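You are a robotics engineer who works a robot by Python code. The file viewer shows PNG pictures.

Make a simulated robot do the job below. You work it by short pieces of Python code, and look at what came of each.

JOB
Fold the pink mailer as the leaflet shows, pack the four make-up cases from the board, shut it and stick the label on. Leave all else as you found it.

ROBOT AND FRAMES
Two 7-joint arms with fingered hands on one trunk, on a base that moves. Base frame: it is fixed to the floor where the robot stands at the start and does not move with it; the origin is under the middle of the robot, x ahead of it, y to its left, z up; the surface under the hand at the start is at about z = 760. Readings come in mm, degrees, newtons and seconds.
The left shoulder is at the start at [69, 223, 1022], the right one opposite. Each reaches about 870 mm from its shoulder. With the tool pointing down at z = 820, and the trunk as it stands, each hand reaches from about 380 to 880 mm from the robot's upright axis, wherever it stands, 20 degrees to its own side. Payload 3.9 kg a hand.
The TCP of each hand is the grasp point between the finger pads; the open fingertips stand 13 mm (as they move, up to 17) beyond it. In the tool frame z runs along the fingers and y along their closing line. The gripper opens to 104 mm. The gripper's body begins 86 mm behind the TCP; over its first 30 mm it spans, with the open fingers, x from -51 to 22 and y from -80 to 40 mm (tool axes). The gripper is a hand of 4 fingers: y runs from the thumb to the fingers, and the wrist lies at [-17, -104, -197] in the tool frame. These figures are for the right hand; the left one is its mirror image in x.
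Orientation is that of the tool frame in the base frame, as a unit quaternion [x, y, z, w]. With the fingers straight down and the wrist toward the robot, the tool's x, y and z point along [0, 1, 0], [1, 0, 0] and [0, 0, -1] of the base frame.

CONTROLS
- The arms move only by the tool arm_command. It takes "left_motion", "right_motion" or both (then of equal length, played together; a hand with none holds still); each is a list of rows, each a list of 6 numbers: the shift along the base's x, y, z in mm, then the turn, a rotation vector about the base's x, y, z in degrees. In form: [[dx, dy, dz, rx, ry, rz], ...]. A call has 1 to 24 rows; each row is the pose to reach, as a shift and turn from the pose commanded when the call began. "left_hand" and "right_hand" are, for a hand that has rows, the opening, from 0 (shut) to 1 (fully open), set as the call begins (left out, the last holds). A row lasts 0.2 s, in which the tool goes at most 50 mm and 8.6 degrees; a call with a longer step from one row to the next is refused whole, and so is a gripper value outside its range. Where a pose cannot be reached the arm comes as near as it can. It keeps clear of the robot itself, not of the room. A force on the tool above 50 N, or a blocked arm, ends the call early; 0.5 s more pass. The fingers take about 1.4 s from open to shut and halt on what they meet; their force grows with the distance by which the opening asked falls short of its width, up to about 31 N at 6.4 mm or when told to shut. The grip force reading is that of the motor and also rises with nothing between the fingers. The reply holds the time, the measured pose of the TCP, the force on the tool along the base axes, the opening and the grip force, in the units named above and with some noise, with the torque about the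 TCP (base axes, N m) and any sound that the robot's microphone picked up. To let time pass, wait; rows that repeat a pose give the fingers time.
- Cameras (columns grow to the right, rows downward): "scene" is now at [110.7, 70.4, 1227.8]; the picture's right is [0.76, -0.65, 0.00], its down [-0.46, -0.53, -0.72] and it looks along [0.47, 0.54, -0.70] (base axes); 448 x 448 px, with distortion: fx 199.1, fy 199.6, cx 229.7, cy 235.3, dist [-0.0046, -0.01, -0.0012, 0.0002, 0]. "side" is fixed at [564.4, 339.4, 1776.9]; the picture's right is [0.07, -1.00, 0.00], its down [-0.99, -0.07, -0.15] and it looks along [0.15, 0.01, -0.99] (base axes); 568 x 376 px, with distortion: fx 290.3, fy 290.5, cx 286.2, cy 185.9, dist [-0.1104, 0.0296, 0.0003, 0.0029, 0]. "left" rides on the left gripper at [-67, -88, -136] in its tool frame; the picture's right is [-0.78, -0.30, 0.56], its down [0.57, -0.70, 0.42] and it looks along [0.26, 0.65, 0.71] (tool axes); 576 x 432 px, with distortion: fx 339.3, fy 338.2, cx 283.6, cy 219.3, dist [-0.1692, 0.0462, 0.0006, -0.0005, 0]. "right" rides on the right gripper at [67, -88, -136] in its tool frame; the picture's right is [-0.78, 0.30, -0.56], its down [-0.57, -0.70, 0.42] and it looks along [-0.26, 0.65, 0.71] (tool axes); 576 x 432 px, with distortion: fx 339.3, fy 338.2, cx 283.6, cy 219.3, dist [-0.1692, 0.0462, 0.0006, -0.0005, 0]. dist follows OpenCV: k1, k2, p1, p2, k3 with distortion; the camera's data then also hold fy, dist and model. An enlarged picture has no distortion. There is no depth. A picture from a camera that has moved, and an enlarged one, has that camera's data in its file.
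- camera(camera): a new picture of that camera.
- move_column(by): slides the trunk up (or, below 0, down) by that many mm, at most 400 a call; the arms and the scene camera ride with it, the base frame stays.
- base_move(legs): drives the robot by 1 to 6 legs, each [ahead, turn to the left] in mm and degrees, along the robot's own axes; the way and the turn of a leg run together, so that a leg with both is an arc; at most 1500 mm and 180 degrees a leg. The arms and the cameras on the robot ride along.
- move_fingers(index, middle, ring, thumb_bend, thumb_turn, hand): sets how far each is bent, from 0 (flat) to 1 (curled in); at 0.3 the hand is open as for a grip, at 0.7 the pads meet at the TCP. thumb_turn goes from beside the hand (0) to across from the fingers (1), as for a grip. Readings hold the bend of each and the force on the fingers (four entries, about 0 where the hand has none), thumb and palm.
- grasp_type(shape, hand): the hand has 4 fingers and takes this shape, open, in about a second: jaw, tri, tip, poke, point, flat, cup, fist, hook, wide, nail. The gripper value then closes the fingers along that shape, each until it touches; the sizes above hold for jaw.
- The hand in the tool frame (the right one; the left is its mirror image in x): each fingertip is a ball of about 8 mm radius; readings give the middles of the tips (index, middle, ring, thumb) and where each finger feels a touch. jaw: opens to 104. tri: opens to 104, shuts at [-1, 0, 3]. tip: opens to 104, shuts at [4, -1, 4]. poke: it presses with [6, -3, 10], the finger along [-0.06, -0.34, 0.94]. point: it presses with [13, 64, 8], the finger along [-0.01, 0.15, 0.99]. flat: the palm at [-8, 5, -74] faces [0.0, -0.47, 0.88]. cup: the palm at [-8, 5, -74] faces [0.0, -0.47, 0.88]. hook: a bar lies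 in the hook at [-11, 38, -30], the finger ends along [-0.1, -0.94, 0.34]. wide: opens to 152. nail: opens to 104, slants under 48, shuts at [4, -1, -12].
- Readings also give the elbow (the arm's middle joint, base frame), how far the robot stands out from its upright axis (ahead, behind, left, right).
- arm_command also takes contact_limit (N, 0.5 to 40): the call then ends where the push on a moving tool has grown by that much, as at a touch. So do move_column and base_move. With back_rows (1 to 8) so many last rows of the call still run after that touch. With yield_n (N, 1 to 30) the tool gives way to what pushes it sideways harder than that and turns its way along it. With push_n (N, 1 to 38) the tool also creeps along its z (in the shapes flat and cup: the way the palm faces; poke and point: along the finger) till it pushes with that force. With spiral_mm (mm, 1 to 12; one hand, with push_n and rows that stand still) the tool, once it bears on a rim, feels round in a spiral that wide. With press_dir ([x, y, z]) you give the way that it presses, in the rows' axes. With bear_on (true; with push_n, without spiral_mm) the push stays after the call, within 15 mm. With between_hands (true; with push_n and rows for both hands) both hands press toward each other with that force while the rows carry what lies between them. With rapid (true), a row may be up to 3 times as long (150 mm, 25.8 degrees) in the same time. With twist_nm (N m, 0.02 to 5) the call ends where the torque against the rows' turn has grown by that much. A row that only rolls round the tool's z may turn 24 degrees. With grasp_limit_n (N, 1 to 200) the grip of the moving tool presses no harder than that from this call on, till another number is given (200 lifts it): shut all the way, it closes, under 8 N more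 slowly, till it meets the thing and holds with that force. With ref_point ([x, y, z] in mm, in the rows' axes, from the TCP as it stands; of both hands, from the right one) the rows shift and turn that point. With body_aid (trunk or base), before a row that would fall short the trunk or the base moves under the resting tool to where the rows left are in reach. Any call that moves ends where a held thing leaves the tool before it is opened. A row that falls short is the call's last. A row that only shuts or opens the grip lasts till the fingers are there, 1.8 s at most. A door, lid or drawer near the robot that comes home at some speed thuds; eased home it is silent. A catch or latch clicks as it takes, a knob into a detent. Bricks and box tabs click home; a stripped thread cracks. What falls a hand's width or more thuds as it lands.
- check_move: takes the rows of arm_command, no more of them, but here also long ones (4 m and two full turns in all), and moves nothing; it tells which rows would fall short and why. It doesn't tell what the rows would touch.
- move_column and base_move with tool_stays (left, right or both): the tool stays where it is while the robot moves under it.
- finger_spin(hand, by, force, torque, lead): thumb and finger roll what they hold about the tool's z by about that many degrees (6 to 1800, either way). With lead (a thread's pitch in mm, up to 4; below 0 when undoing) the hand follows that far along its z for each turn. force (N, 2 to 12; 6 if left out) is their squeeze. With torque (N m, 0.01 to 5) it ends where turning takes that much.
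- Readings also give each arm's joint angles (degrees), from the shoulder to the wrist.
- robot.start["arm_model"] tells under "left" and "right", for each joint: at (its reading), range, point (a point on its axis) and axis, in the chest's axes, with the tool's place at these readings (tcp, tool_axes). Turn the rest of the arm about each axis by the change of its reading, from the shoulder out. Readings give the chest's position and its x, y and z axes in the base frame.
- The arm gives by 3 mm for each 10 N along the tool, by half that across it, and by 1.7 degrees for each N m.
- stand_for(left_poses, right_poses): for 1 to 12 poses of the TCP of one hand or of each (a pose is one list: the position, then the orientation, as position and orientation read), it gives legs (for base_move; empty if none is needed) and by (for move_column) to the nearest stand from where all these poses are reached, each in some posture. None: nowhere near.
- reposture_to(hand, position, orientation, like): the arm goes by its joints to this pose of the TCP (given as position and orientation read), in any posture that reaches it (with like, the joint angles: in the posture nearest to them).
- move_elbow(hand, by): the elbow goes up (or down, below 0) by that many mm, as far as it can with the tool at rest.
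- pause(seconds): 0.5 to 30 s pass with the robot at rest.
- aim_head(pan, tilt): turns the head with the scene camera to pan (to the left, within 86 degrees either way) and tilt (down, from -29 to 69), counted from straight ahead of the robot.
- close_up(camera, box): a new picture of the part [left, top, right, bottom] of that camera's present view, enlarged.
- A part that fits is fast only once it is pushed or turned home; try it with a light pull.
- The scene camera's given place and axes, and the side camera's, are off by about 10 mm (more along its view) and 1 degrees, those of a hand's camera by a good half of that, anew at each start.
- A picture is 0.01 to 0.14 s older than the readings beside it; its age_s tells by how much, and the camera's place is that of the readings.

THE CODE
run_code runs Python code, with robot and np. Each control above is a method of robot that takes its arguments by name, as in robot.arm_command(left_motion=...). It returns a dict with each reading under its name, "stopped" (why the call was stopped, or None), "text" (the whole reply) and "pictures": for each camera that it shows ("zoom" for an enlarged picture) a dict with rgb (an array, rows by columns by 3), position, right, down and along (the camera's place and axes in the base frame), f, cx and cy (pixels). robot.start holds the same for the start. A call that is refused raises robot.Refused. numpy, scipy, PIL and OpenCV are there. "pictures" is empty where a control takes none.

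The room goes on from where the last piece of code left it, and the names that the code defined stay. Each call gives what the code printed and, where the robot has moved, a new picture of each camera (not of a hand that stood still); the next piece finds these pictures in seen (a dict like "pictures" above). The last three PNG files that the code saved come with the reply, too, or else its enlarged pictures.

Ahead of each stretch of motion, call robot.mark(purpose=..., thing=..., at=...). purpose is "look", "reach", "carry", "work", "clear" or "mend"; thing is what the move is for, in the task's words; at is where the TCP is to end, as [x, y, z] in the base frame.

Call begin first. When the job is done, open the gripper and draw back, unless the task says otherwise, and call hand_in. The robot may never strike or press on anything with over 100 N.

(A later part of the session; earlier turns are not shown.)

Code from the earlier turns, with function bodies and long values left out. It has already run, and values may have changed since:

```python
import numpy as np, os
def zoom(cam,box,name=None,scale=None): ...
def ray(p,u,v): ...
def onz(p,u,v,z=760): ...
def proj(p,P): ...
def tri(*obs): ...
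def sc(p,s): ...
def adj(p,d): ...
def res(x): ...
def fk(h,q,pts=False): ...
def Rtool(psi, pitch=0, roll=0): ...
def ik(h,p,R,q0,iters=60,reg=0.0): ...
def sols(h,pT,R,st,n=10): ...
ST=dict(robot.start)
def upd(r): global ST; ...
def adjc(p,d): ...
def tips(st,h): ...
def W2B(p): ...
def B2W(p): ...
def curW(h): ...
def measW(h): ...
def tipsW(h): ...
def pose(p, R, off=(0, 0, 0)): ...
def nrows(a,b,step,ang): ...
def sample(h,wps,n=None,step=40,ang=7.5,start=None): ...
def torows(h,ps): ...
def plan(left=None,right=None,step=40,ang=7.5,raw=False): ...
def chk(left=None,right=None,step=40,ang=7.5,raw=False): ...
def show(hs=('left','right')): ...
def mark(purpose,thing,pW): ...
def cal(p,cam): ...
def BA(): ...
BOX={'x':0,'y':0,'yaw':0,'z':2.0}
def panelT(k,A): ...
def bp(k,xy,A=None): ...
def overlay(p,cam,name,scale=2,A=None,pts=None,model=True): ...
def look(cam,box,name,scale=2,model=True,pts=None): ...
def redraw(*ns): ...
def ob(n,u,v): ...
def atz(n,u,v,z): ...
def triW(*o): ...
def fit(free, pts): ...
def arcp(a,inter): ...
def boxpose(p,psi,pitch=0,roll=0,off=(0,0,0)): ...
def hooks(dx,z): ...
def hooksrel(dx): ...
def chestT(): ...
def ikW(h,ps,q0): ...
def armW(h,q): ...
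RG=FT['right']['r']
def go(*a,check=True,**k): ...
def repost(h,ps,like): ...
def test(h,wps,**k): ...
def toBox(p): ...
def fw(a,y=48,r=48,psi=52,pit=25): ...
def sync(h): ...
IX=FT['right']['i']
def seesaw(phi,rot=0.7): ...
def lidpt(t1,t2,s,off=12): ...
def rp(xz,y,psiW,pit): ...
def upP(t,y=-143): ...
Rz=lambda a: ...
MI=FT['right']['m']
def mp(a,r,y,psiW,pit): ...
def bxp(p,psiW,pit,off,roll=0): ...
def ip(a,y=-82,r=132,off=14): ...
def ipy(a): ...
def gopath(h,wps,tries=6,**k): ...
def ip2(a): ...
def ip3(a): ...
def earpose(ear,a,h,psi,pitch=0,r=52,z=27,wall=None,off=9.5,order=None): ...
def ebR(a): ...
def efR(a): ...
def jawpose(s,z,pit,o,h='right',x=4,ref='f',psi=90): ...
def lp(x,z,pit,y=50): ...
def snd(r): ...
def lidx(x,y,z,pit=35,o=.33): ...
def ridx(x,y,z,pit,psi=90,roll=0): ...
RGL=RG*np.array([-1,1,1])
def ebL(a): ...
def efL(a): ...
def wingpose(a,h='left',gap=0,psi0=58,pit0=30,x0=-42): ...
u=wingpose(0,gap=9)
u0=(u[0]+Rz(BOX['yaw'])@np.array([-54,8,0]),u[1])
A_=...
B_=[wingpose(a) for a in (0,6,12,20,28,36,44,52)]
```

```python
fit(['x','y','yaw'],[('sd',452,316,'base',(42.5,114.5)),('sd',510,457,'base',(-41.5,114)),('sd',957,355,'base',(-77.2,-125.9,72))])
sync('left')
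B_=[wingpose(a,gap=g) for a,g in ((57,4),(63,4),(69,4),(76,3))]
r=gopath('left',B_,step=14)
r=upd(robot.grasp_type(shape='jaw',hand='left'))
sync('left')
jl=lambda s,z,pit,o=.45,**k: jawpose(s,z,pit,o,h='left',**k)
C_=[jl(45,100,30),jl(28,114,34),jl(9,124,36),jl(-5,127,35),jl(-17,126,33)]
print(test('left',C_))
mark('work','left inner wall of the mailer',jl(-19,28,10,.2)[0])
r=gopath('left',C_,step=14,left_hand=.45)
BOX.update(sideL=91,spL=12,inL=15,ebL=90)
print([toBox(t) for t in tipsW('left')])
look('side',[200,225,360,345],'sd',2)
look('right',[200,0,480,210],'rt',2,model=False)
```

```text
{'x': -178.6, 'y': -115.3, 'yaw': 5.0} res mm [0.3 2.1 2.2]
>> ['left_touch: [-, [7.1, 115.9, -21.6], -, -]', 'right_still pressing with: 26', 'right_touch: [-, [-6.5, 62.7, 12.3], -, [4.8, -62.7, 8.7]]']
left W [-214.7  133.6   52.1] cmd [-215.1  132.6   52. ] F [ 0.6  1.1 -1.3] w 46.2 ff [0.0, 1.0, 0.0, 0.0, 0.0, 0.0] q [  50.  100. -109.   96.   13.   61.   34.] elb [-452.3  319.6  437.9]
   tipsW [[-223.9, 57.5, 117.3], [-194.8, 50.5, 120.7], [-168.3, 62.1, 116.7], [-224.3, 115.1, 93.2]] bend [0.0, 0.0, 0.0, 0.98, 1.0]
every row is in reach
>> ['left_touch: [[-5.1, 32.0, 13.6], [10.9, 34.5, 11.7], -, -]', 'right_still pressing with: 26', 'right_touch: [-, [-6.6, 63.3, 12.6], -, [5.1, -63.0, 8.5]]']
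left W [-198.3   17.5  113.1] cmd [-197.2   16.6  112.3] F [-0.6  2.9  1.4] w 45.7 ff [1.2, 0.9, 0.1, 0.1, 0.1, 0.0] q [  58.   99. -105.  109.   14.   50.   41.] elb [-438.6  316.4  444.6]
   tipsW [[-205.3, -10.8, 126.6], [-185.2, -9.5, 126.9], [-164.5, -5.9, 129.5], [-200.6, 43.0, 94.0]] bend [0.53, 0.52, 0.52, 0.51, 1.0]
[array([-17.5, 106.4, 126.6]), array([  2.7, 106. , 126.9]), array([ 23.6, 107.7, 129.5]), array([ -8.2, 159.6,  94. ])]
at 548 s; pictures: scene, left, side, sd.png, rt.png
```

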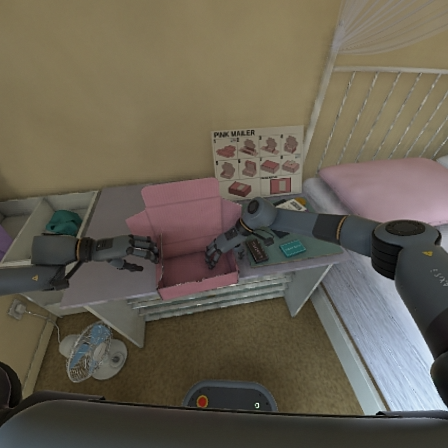

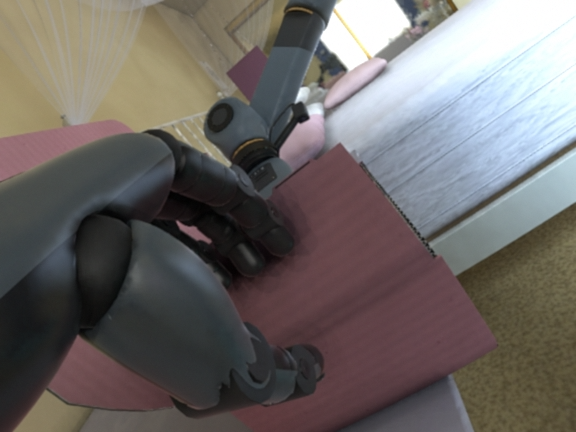

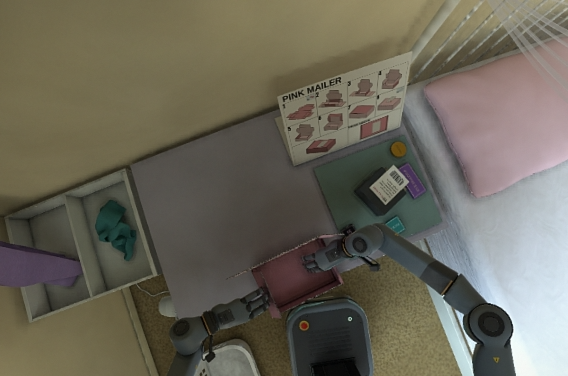

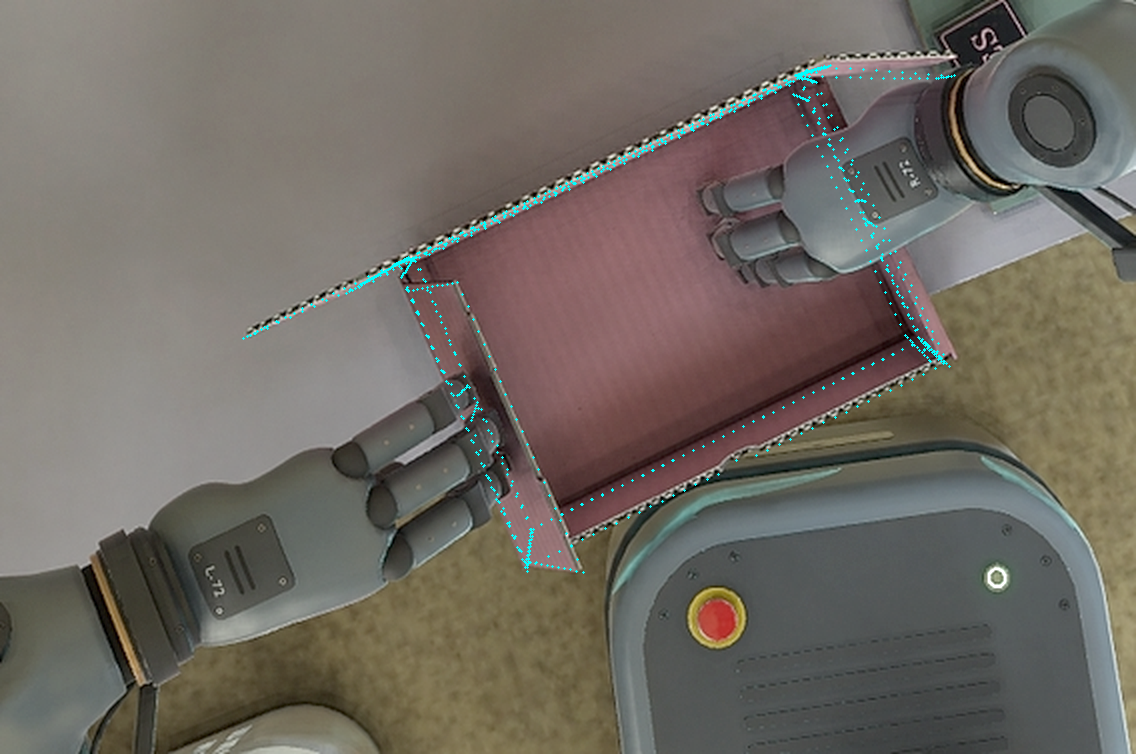

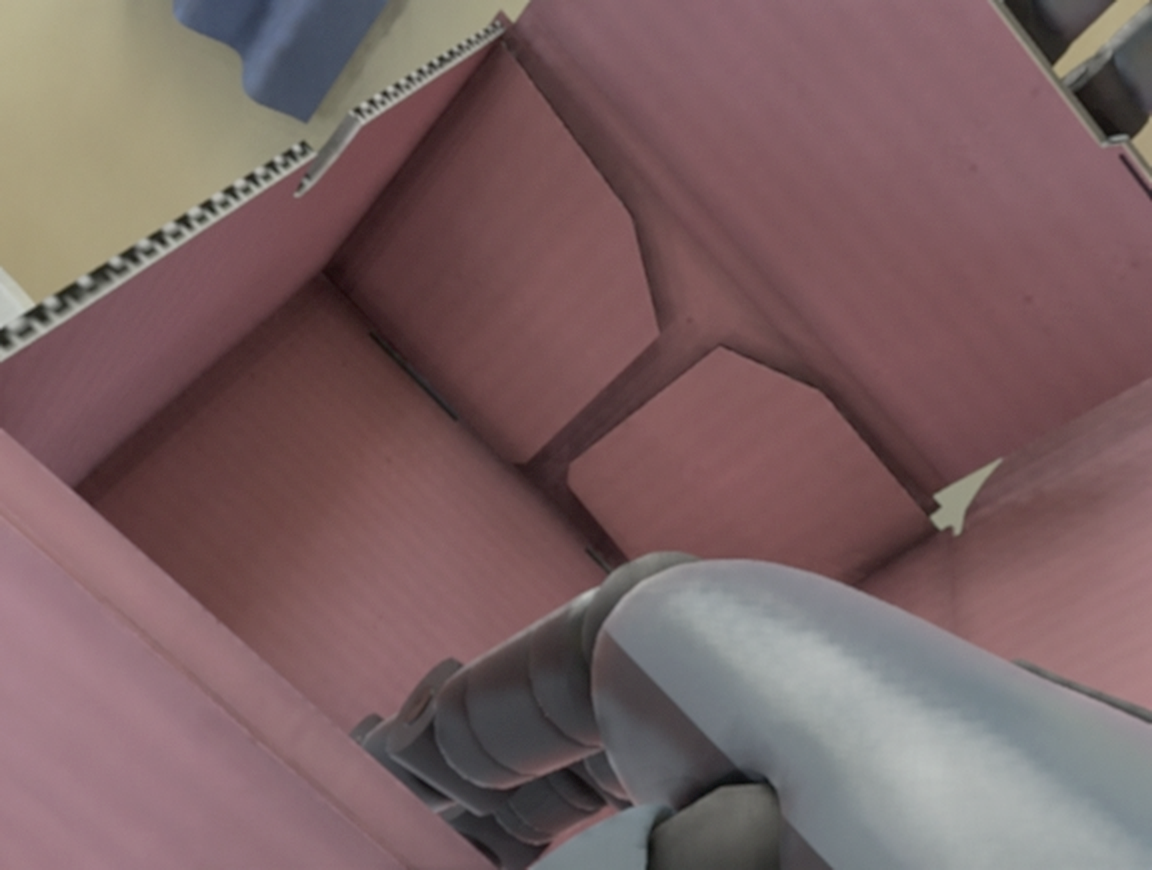

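```python
sync('left')
C_=[jl(-29,121,31),jl(-39,113,28),jl(-46,102,25),jl(-49,90,22)]
r=gopath('left',C_,step=9)
print([toBox(t) for t in tipsW('left')])
C_=[jl(-50,79,20),jl(-50,69,18),jl(-51,59,16),jl(-51,50,13)]
r=go(left=C_,step=6,contact_limit=8)
print([toBox(t) for t in tipsW('left')])
look('side',[200,225,360,345],'sd',2,model=False)
look('right',[200,0,480,210],'rt',2,model=False)
look('left',[280,130,520,400],'lf',2,model=False)
```

```text
>> ['left_touch: [-, [9.6, 29.7, 12.9], -, -]', 'right_still pressing with: 26', 'right_touch: [-, [-7.0, 63.7, 11.9], -, [4.9, -63.0, 8.7]]']
left W [-194.4  -13.3   82.1] cmd [-194.6  -13.2   81.9] F [-0.1  1.1  1.1] w 47.3 ff [0.0, 2.3, 0.0, 0.0, 0.1, 0.0] q [  61.   95. -106.  111.    5.   36.   50.] elb [-418.6  311.8  437.6]
   tipsW [[-201.5, -44.2, 89.9], [-181.1, -43.7, 90.3], [-160.2, -39.1, 93.6], [-197.1, 15.2, 68.1]] bend [0.52, 0.52, 0.52, 0.51, 1.0]
[array([-16.6,  72.8,  89.9]), array([ 3.7, 71.5, 90.3]), array([25. , 74.3, 93.6]), array([ -7. , 131.6,  68.1])]
>> ['left_touch: [[-9.5, 25.9, 8.0], [8.9, 27.0, 10.4], -, -]', 'right_still pressing with: 26', 'right_touch: [-, [-7.5, 63.2, 13.8], -, [4.1, -63.1, 8.6]]']
left W [-192.1  -13.3   47.3] cmd [-194.5  -14.3   46.8] F [-0.2 -0.1  3. ] w 47.3 ff [0.8, 1.6, 0.0, 0.0, 0.0, 0.1] q [  65.   91. -110.  109.   -5.   30.   59.] elb [-404.3  294.9  434.1]
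   tipsW [[-199.2, -45.1, 50.1], [-177.9, -44.0, 49.9], [-157.9, -40.7, 54.1], [-194.8, 17.1, 38.1]] bend [0.52, 0.52, 0.52, 0.51, 1.0]
[array([-14.4,  71.8,  50.1]), array([ 6.9, 71. , 49.9]), array([27.2, 72.5, 54.1]), array([ -4.6, 133.3,  38.1])]
at 559 s; pictures: scene, left, side, sd.png, rt.png, lf.png
```

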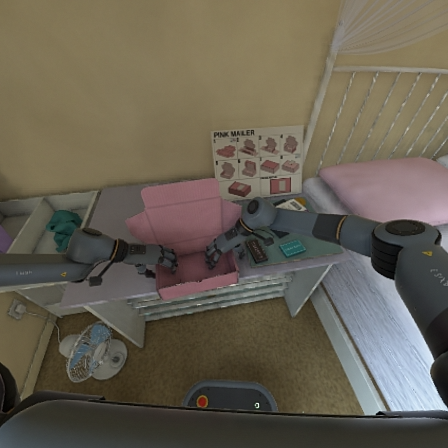

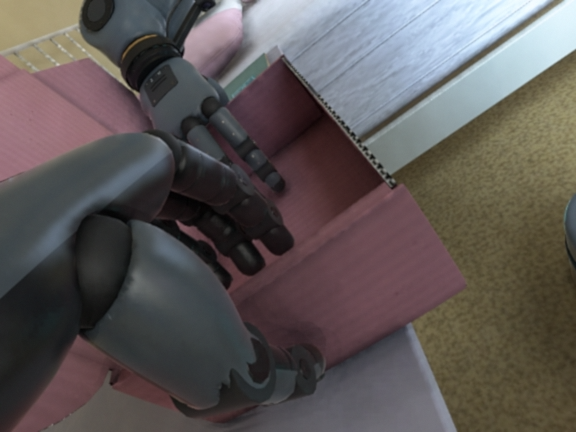

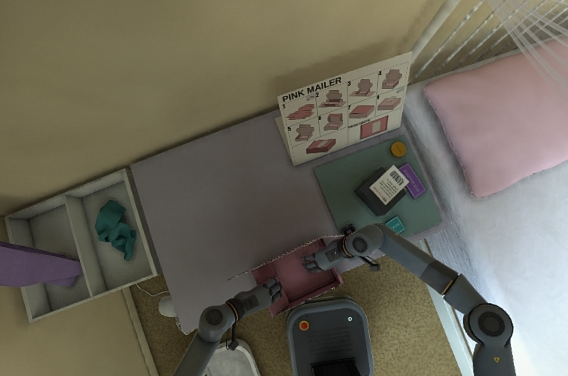

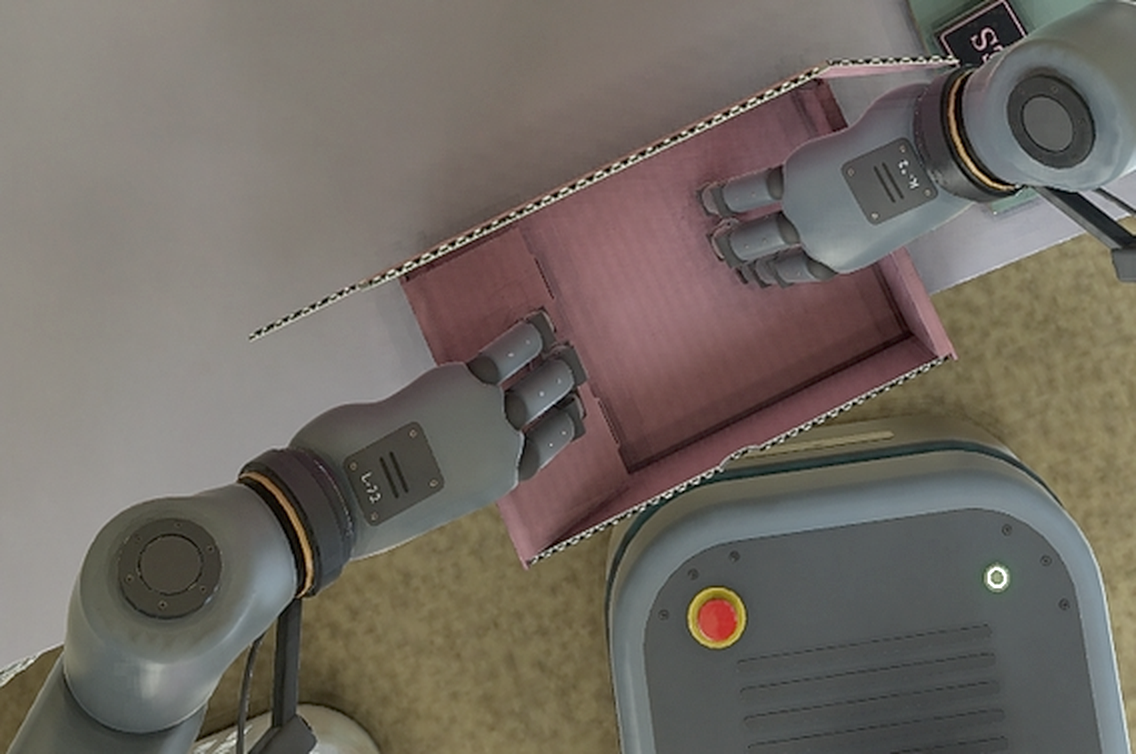

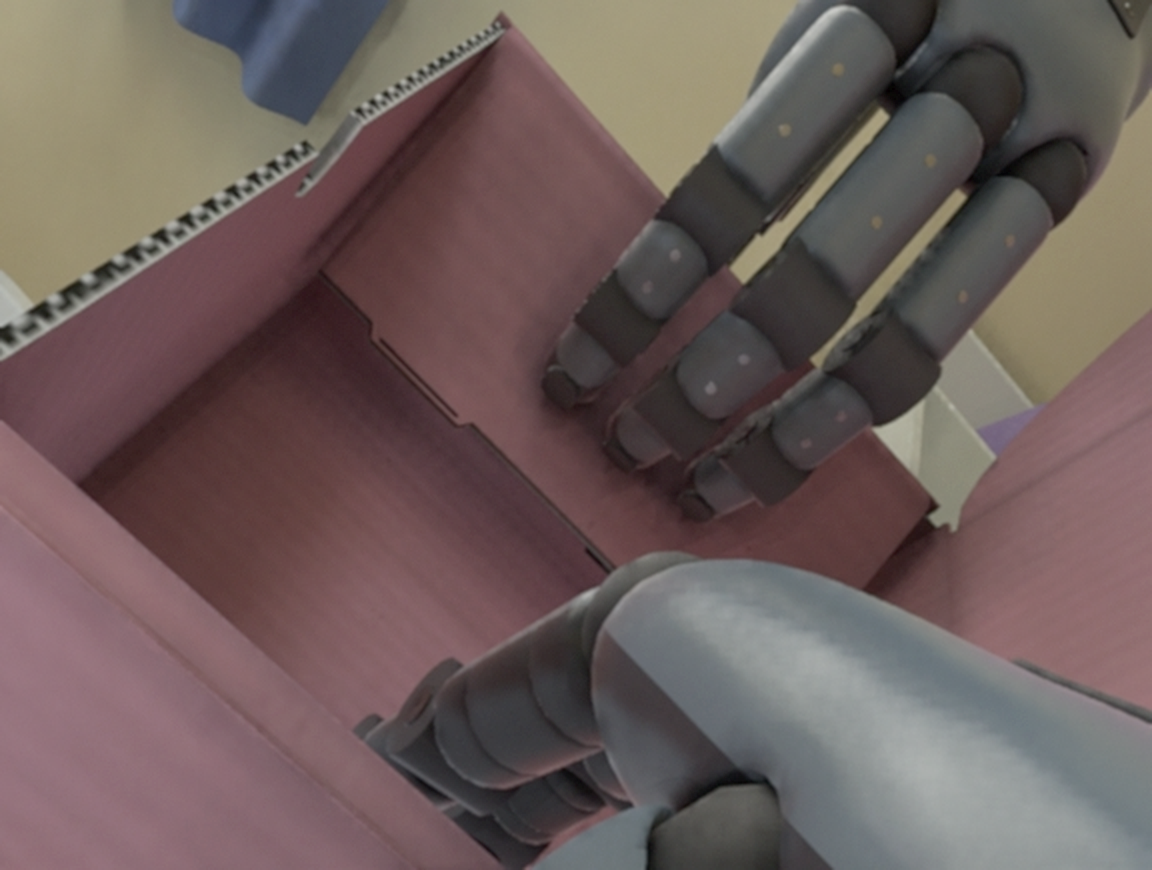

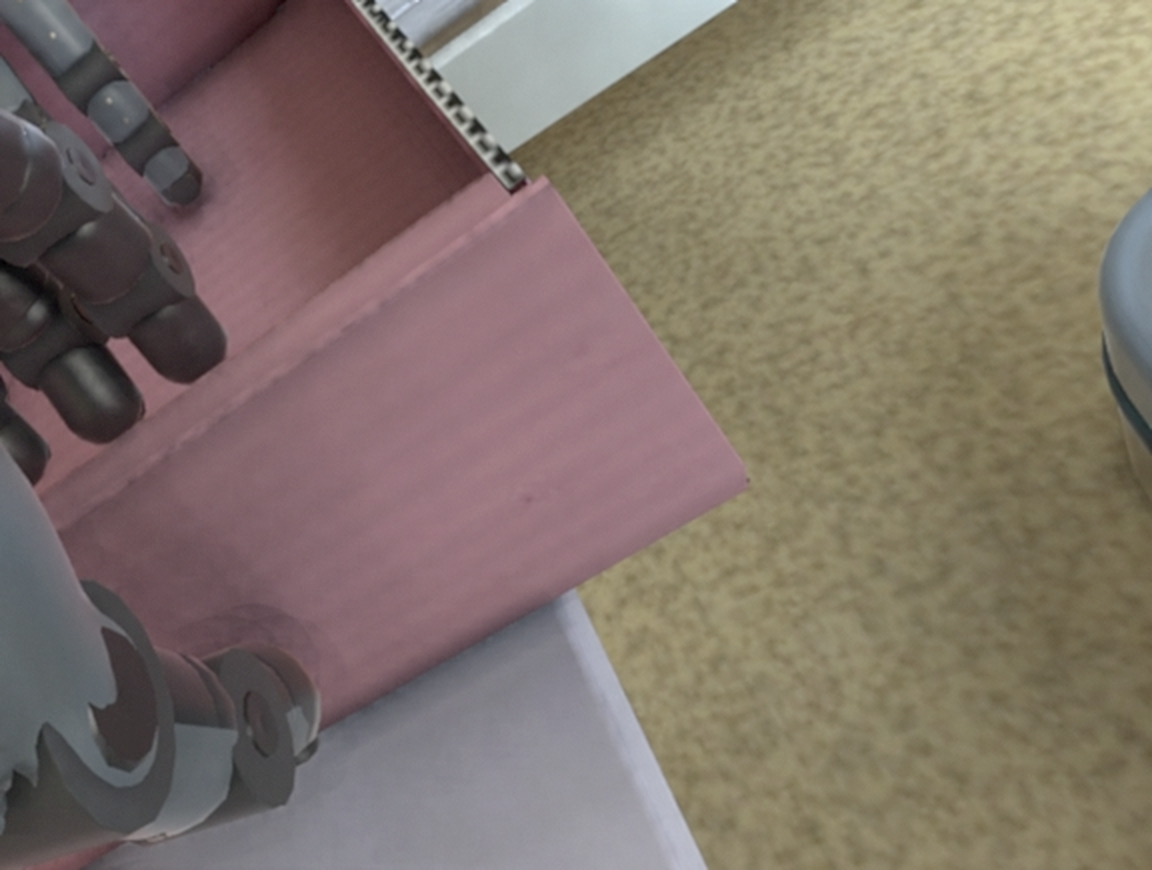

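```python
sync('left');p0=toBox(curW('left')[0]);print(p0)
rows=[boxpose((-5,p0[1]+(116.5-p0[1])*t,p0[2]+(39-p0[2])*t),-90,13-5*t) for t in np.linspace(.1,1,10)]
r=go(left=rows,raw=True,left_hand=0,grasp_limit_n=200);print(snd(r))
r=upd(robot.pause(seconds=1.5));print(snd(r));show()
print([toBox(t) for t in tipsW('left')],ST['left_finger_force'])
look('side',[200,225,360,345],'sd',2,model=False)
look('right',[200,0,480,210],'rt',2,model=False)
look('left',[280,130,520,400],'lf',2,model=False)
```

```text
[ -4.5 102.7  46.1]
>> ['left_touch: [[-9.2, 22.4, 5.5], [11.4, 23.1, 5.5], -, -]', 'right_still pressing with: 26', 'right_touch: [-, [-8.6, 63.6, 12.3], -, [3.8, -63.4, 9.2]]']
STOPPED stopped in row 10 (left hand): the held thing left the tool; the commanded pose is now the measured one
left W [-196.1   -2.3   41.8] cmd [-196.1   -2.3   41.8] F [ 0.8 -3.4 -0.1] w 35.7 ff [1.9, 0.8, 0.0, 0.1, 0.1, 0.0] q [  73.   90. -118.  108.   -9.   29.   64.] elb [-395.9  292.8  443.1]
   tipsW [[-203.1, -31.2, 42.1], [-182.5, -30.6, 43.3], [-161.1, -28.6, 45.8], [-197.4, 15.5, 37.4]] bend [0.54, 0.54, 0.54, 0.61, 1.0]
[]
[]
left W [-195.6   -1.8   40.2] cmd [-196.1   -2.3   41.8] F [0.4 2.4 0.1] w 23.8 ff [5.5, 1.7, 0.0, 0.0, 10.3, 0.0] q [  72.   90. -118.  108.   -9.   29.   64.] elb [-397.2  297.4  443.2]
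   tipsW [[-203.3, -22.9, 39.3], [-183.2, -21.6, 40.1], [-160.9, -22.2, 42.8], [-196.5, 11.2, 36.8]] bend [0.61, 0.61, 0.58, 0.63, 1.0]
right W [-156.6 -221.9   11.9] cmd [-160.3 -226.9   11.5] F [ 3.4 -0.2 26.6] w 93.8 ff [0.0, 22.1, 0.1, 0.1, 3.7, 0.0] q [ 70.  32. -93.  60. -44.  54.  86.] elb [-398.8 -507.5  324.7]
   tipsW [[-177.1, -165.5, 12.2], [-154.4, -160.8, 11.3], [-131.3, -156.7, 14.9], [-148.1, -276.9, 6.8]] bend [0.3, 0.3, 0.3, 0.38, 0.98]
[array([-16.5,  94.2,  39.3]), array([ 3.6, 93.8, 40.1]), array([25.7, 91.2, 42.8]), array([ -6.8, 127.6,  36.8])] 18.1
at 569 s; pictures: scene, left, side, sd.png, rt.png, lf.png
```

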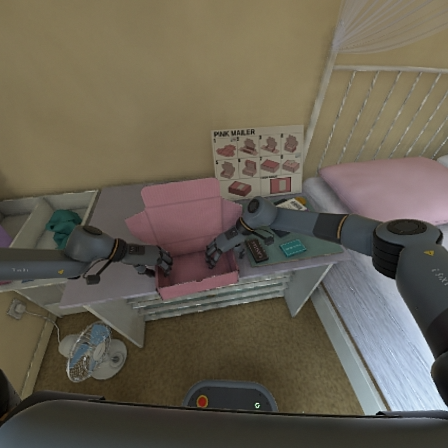

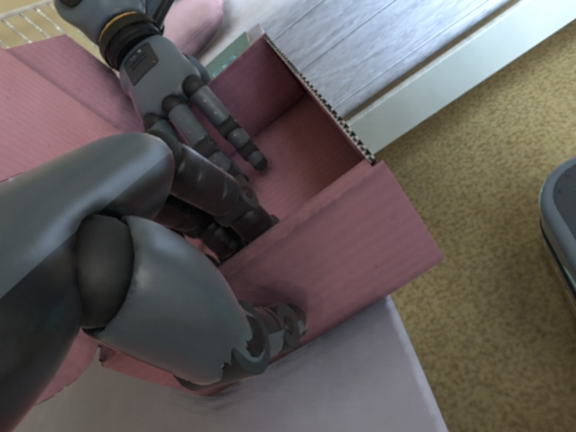

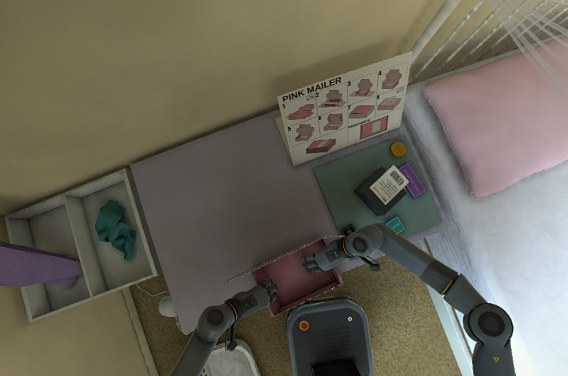

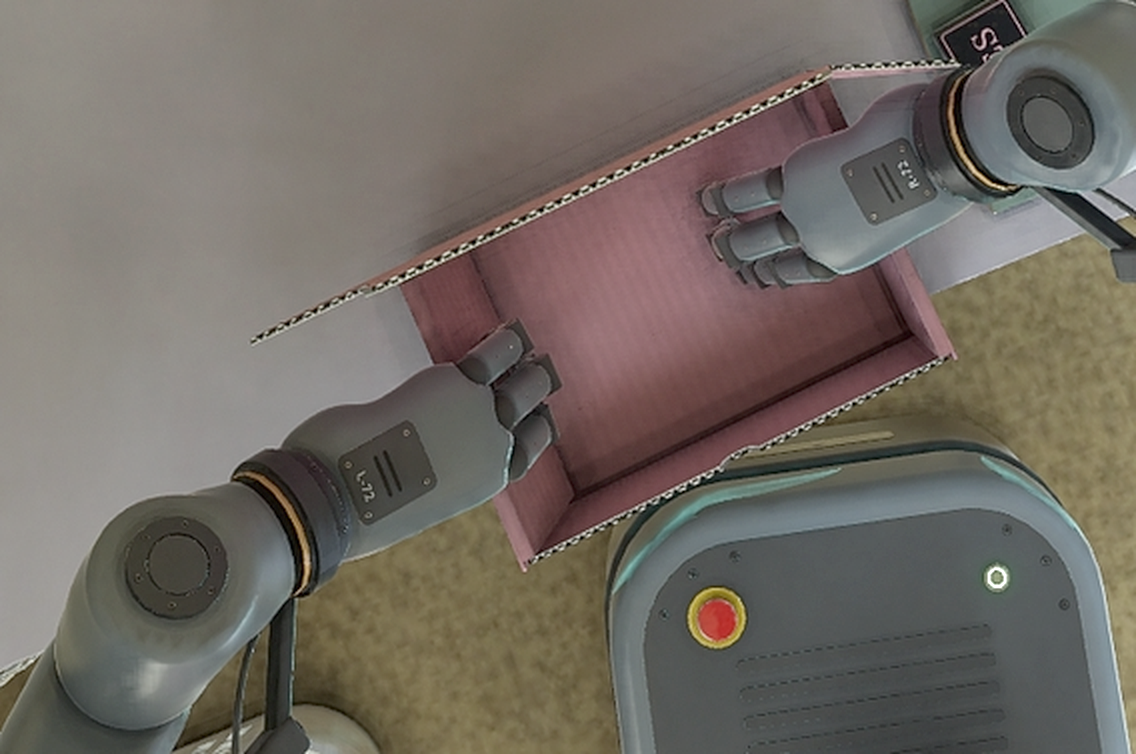

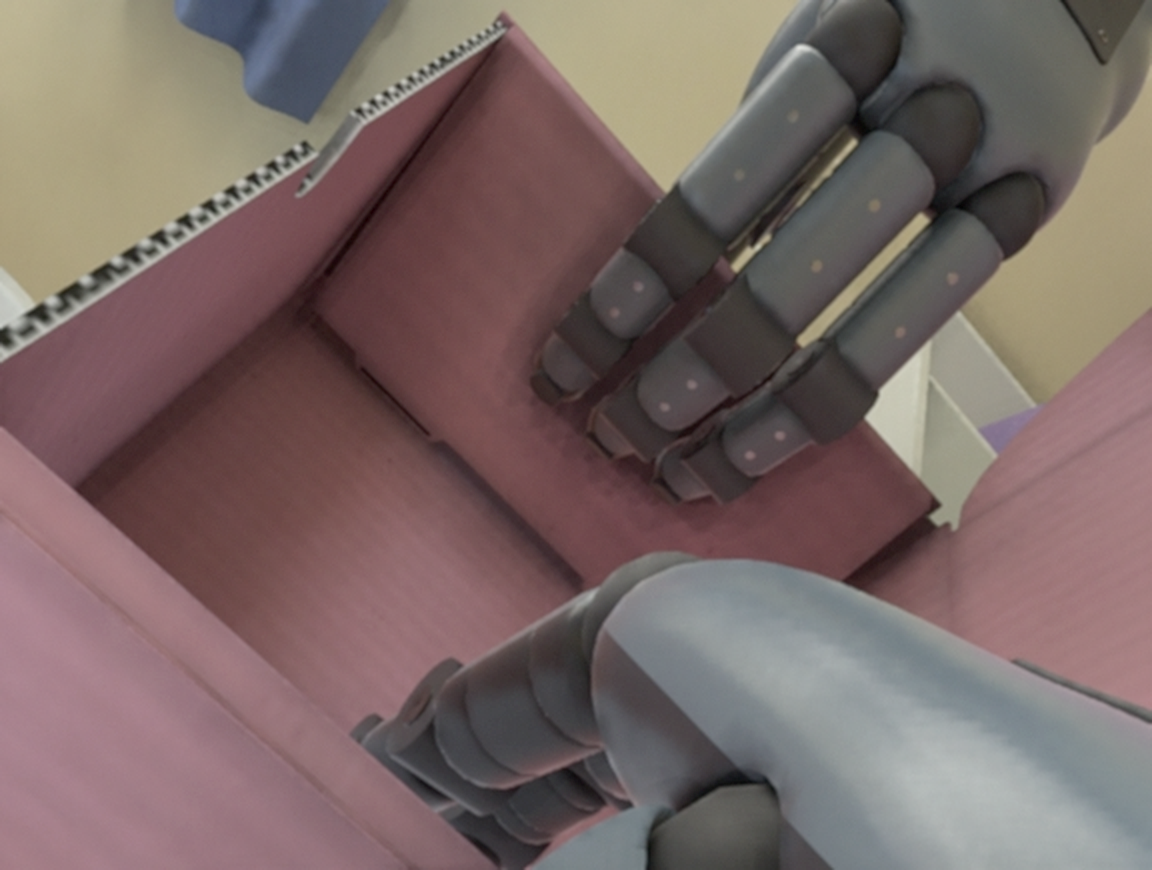

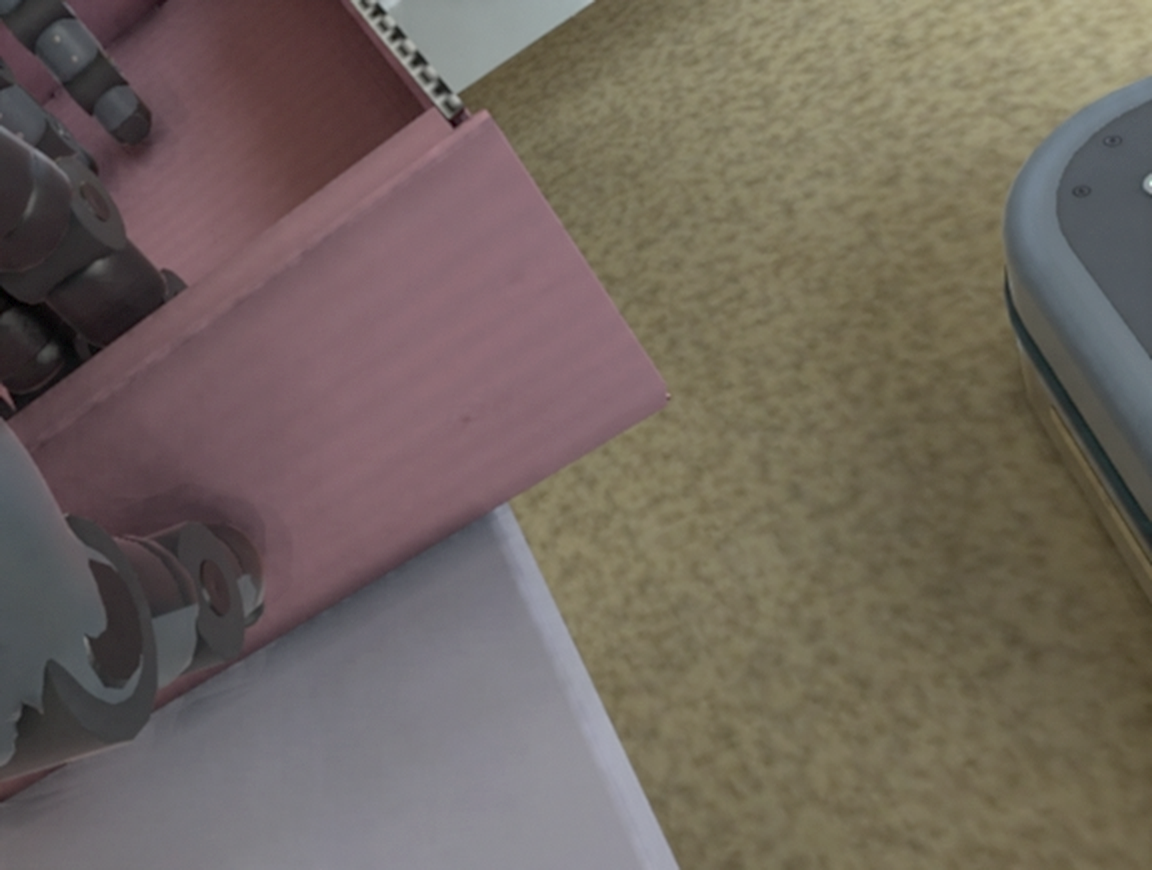

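```python
mark('work','left inner wall of the mailer',measW('left')[0] if isinstance(measW('left'),tuple) else measW('left'))
r=robot.pause(seconds=2.5); upd(r); print(r['text'])
look('side',[200,225,360,345],'a',2,True)
look('scene',[90,160,270,340],'b',2.3,True)
```

```text
time_s: 572.9
left_position: [346.9, 386.3, 799.9]
left_orientation: [0.967, 0.243, 0.015, 0.073]
left_contact_force: [-5.0, 5.0, 0.1]
left_mean force: [-4.17, 4.4, -0.03]
left_ft_torque: [-0.08, -0.01, -0.04]
left_gripper_width: 18.1
left_finger_force: 30.8
left_shape: jaw
left_bend: [0.64, 0.63, 0.63, 0.65, 1.0]
left_finger forces: [11.6, 5.2, 2.3, 0.1, 25.1, 0.1]
left_fingertips: [[-8.2, 16.9, 2.3], [11.3, 18.5, 3.0], [31.4, 18.2, 0.2], [0.0, -11.0, 0.6]]
left_touch: [[-8.0, 12.8, 4.8], [11.0, 12.5, 2.6], [30.6, 11.5, 0.6], [0.1, -5.5, 2.0]]
left_joint angles: [72.5, 90.7, -117.8, 108.3, -8.9, 29.0, 63.8]
left_elbow: [44.3, 581.9, 1203.2]
right_position: [470.2, 199.0, 771.9]
right_orientation: [-0.275, 0.961, 0.026, 0.002]
right_contact_force: [3.8, 1.7, 24.1]
right_mean force: [3.81, 1.71, 25.4]
right_still pressing with: 26
right_ft_torque: [1.11, 0.45, -0.24]
right_gripper_width: 92.9
right_finger_force: 0.1
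right_shape: jaw
right_bend: [0.3, 0.3, 0.3, 0.4, 0.98]
right_finger forces: [0.0, 22.3, 0.0, 0.0, 3.3, 0.0]
right_fingertips: [[11.6, 58.8, 2.4], [-11.5, 59.9, 3.7], [-35.0, 60.6, 0.6], [1.2, -56.1, 0.6]]
right_touch: [-, [-8.1, 62.3, 12.0], -, [4.4, -63.0, 9.5]]
right_joint angles: [70.1, 32.4, -92.7, 60.4, -43.6, 54.5, 85.5]
right_elbow: [359.9, -158.5, 1084.7]
trunk travel left (down, up): [-605.0, 335.0]
robot x, y, heading: [-44.4, 59.5, 11.2]
stands out: [648.0, 235.0, 563.0, 370.0]
chest position: [-47.7, 62.7, 1153.1]
chest axes: [[0.9817, 0.1906, 0.0026], [-0.1906, 0.9817, -0.0006], [-0.0026, 0.0001, 1.0]]
head pan, tilt: [3.0, 48.1]
at 575 s; pictures: scene, side, a.png, b.png
```

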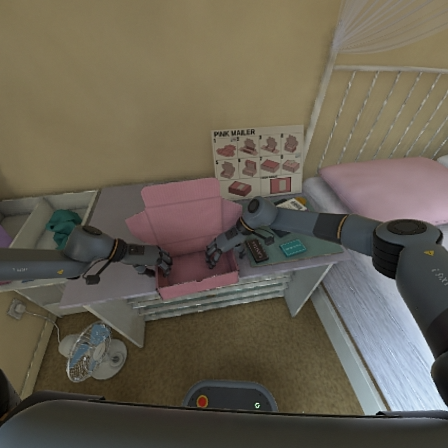

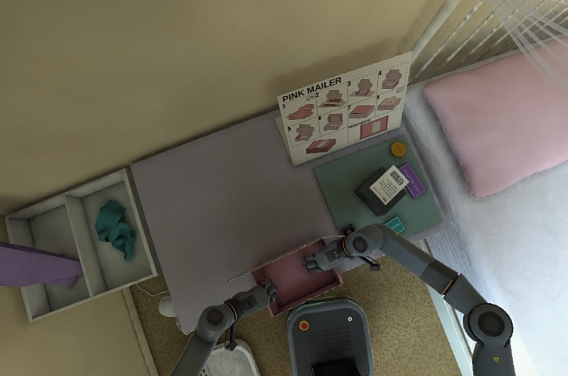

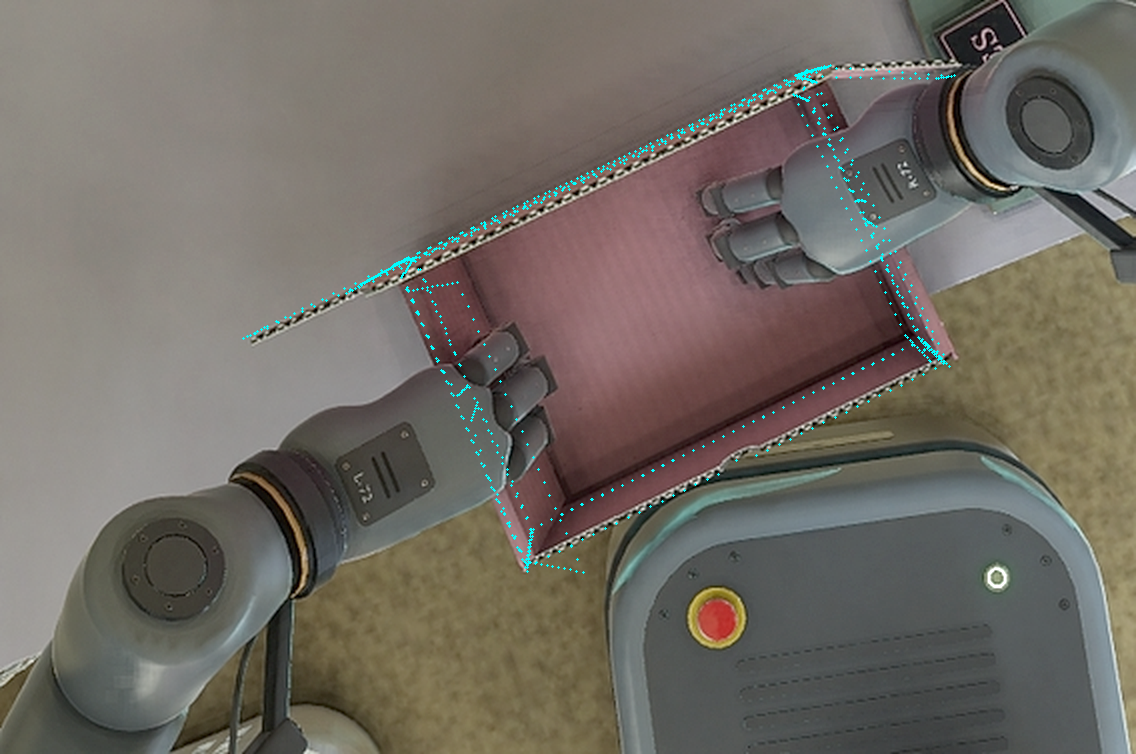

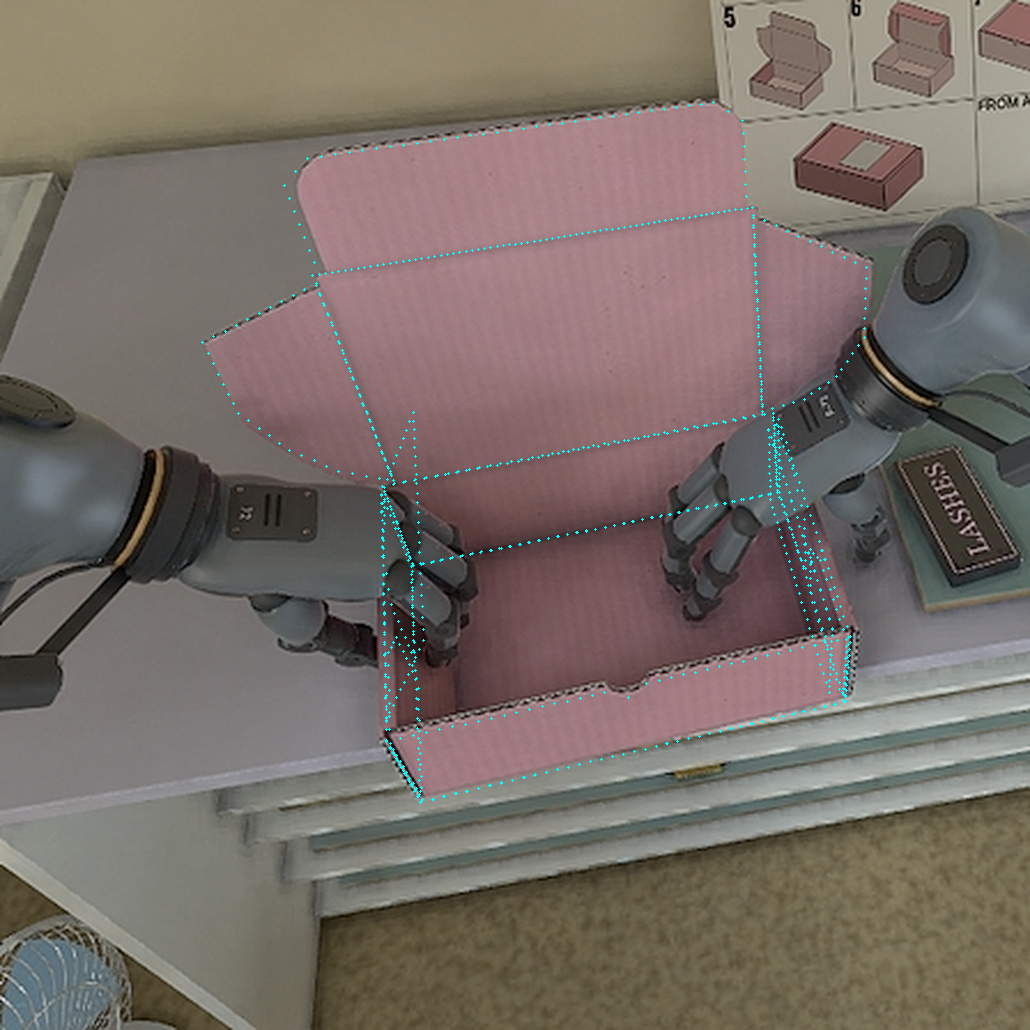

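```python
look('right',None,'a',1.8,False)
look('left',None,'b',1.8,False)
look('scene',[148,250,200,302],'c',2,False)
show()
```

```text
left W [-196.1   -1.6   39.9] cmd [-196.1   -2.3   41.8] F [-2.6  6.6  0.1] w 18.1 ff [11.6, 5.2, 2.3, 0.1, 25.1, 0.1] q [  72.   91. -118.  108.   -9.   29.   64.] elb [-397.2  297.4  443.2]
   tipsW [[-202.8, -19.3, 40.2], [-183.2, -19.3, 39.6], [-163.2, -16.8, 42.2], [-197.0, 9.2, 37.7]] bend [0.64, 0.63, 0.63, 0.65, 1.0]
right W [-156.5 -222.3   11.9] cmd [-160.3 -226.9   11.5] F [ 4.2  0.1 24.1] w 92.9 ff [0.0, 22.3, 0.0, 0.0, 3.3, 0.0] q [ 70.  32. -93.  60. -44.  54.  86.] elb [-398.8 -507.5  324.7]
   tipsW [[-176.9, -165.9, 12.2], [-154.2, -161.3, 11.3], [-131.2, -157.2, 14.9], [-149.2, -277.8, 8.5]] bend [0.3, 0.3, 0.3, 0.4, 0.98]
at 580 s; pictures: a.png, b.png, c.png
```

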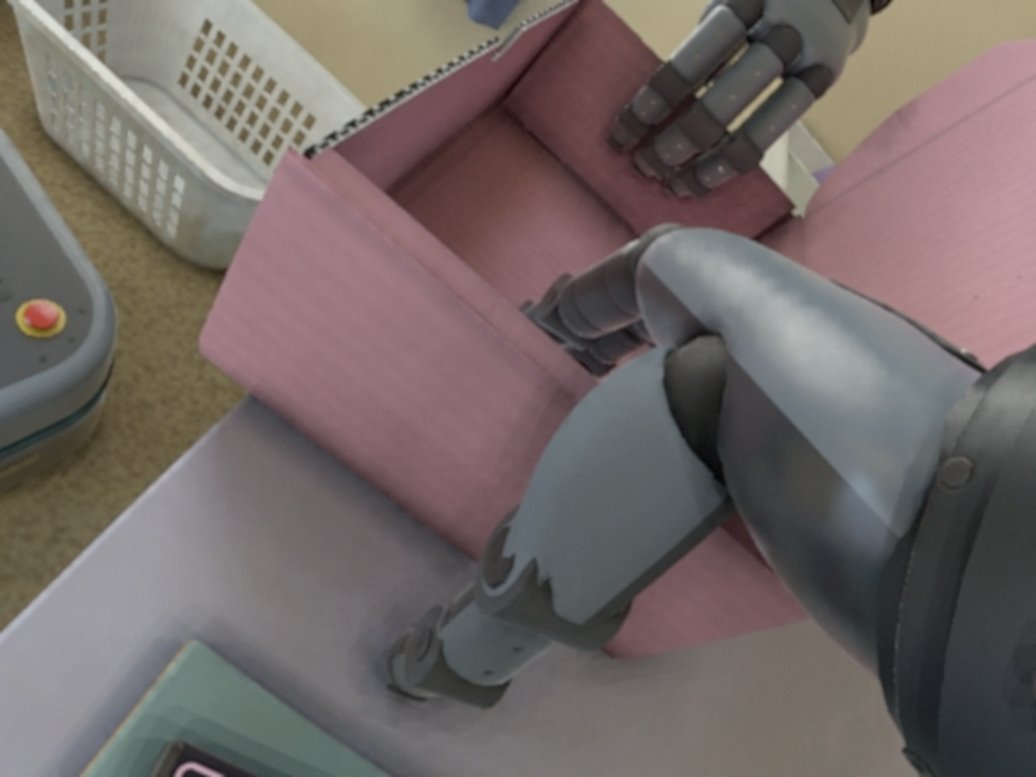

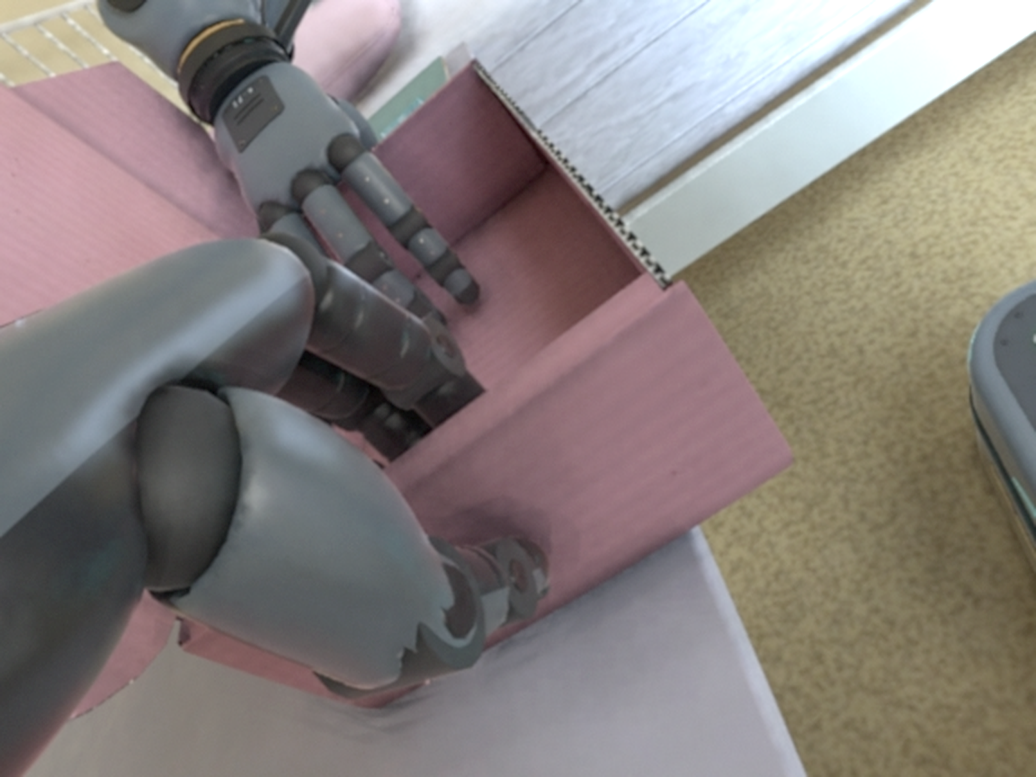

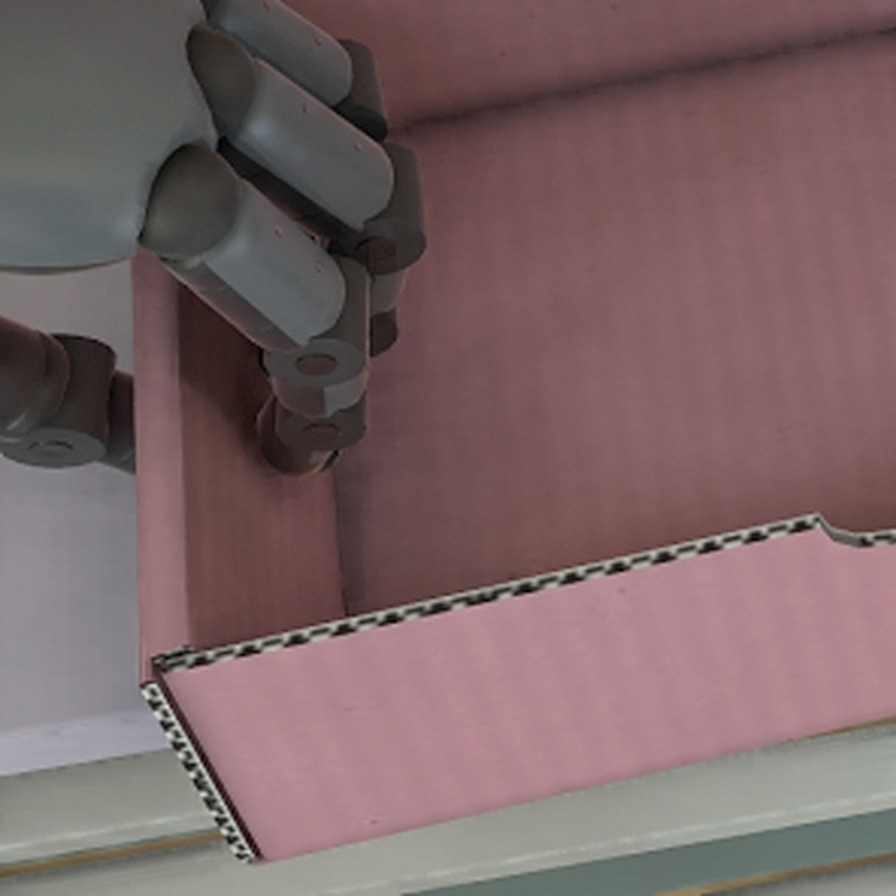

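```python
p,R=curW('left'); print(toBox(p), toBox(measW('left')[0]))
print(np.degrees(np.arcsin(R[:,2]@Rz(BOX['yaw'])[:,1])) if True else 0)
tgt=boxpose((-4,113,20),-90,6,0)
mark('work','left inner wall of the mailer',tgt[0])
r=go(left=[(p,R),(p,R),((p+tgt[0])/2,tgt[1]),tgt],raw=True,left_hand=0.27,quiet=True); print(r['stopped'],snd(r)); show(['left'])
r=go(left=[tgt]*10,raw=True,left_hand=0.0,quiet=True); print(r['stopped'],snd(r)); show(['left'])
r=upd(robot.pause(seconds=2)); print(snd(r)); show()
look('right',None,'a',1.8,False)
look('scene',[148,250,200,302],'c',2,False)
```

```text
[ -7.6 114.   41.8] [ -7.5 114.8  39.9]
-8.45814599427749
>> ['right_still pressing with: 26', 'right_touch: [-, [-7.5, 62.6, 11.5], -, [4.0, -63.3, 9.4]]']
None []
left W [-192.7   -4.2   18.2] cmd [-192.7   -4.2   18.2] F [-1.   0.3  0.4] w 28.9 ff [0.1, 0.0, 0.1, 0.0, 0.1, 0.1] q [  72.   87. -118.  106.  -10.   26.   65.] elb [-382.1  286.7  432.3]
   tipsW [[-199.6, -26.2, 17.0], [-179.6, -25.6, 17.3], [-159.3, -23.6, 20.5], [-194.6, 17.6, 12.7]] bend [0.6, 0.6, 0.6, 0.59, 1.0]
>> ['left_mean force: [-1.64, 2.12, 0.35]', 'left_touch: [[-8.0, 6.2, 2.3], [11.3, 5.5, 2.3], [30.6, 6.1, -1.1], [0.2, -4.1, 1.7]]', 'right_mean force: [2.91, 1.38, 25.95]', 'right_still pressing with: 26', 'right_touch: [-, [-7.5, 61.2, 11.7], -, [4.7, -63.0, 8.8]]']
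None []
left W [-190.7   -1.    19.5] cmd [-192.4   -3.1   20. ] F [-0.6  5.6  0.1] w 10.4 ff [12.7, 6.0, 1.6, 0.0, 25.6, 0.0] q [  72.   87. -118.  106.  -10.   27.   65.] elb [-385.6  289.3  434.7]
   tipsW [[-198.4, -13.1, 18.7], [-179.0, -11.2, 18.9], [-159.8, -10.1, 21.6], [-191.5, 7.9, 16.9]] bend [0.7, 0.69, 0.68, 0.67, 1.0]
[]
left W [-190.8   -1.4   19.4] cmd [-192.4   -3.1   20. ] F [-1.   4.3  0.8] w 10.8 ff [12.5, 7.0, 3.2, 0.1, 27.2, 0.1] q [  72.   87. -118.  106.  -10.   27.   65.] elb [-383.9  285.4  434.3]
   tipsW [[-197.2, -12.2, 18.6], [-179.1, -11.5, 18.8], [-159.9, -9.3, 21.1], [-191.5, 7.6, 16.8]] bend [0.7, 0.69, 0.68, 0.66, 1.0]
right W [-156.8 -225.1   11.3] cmd [-160.3 -226.9   11.5] F [ 3.  -1.2 26.8] w 91.9 ff [0.0, 23.2, 0.0, 0.0, 3.4, 0.0] q [ 70.  32. -93.  60. -44.  55.  85.] elb [-398.8 -507.5  324.7]
   tipsW [[-177.4, -168.8, 11.5], [-154.9, -164.1, 10.6], [-131.6, -159.9, 14.2], [-148.3, -280.6, 7.5]] bend [0.3, 0.3, 0.3, 0.4, 0.98]
at 592 s; pictures: scene, left, side, a.png, c.png
```

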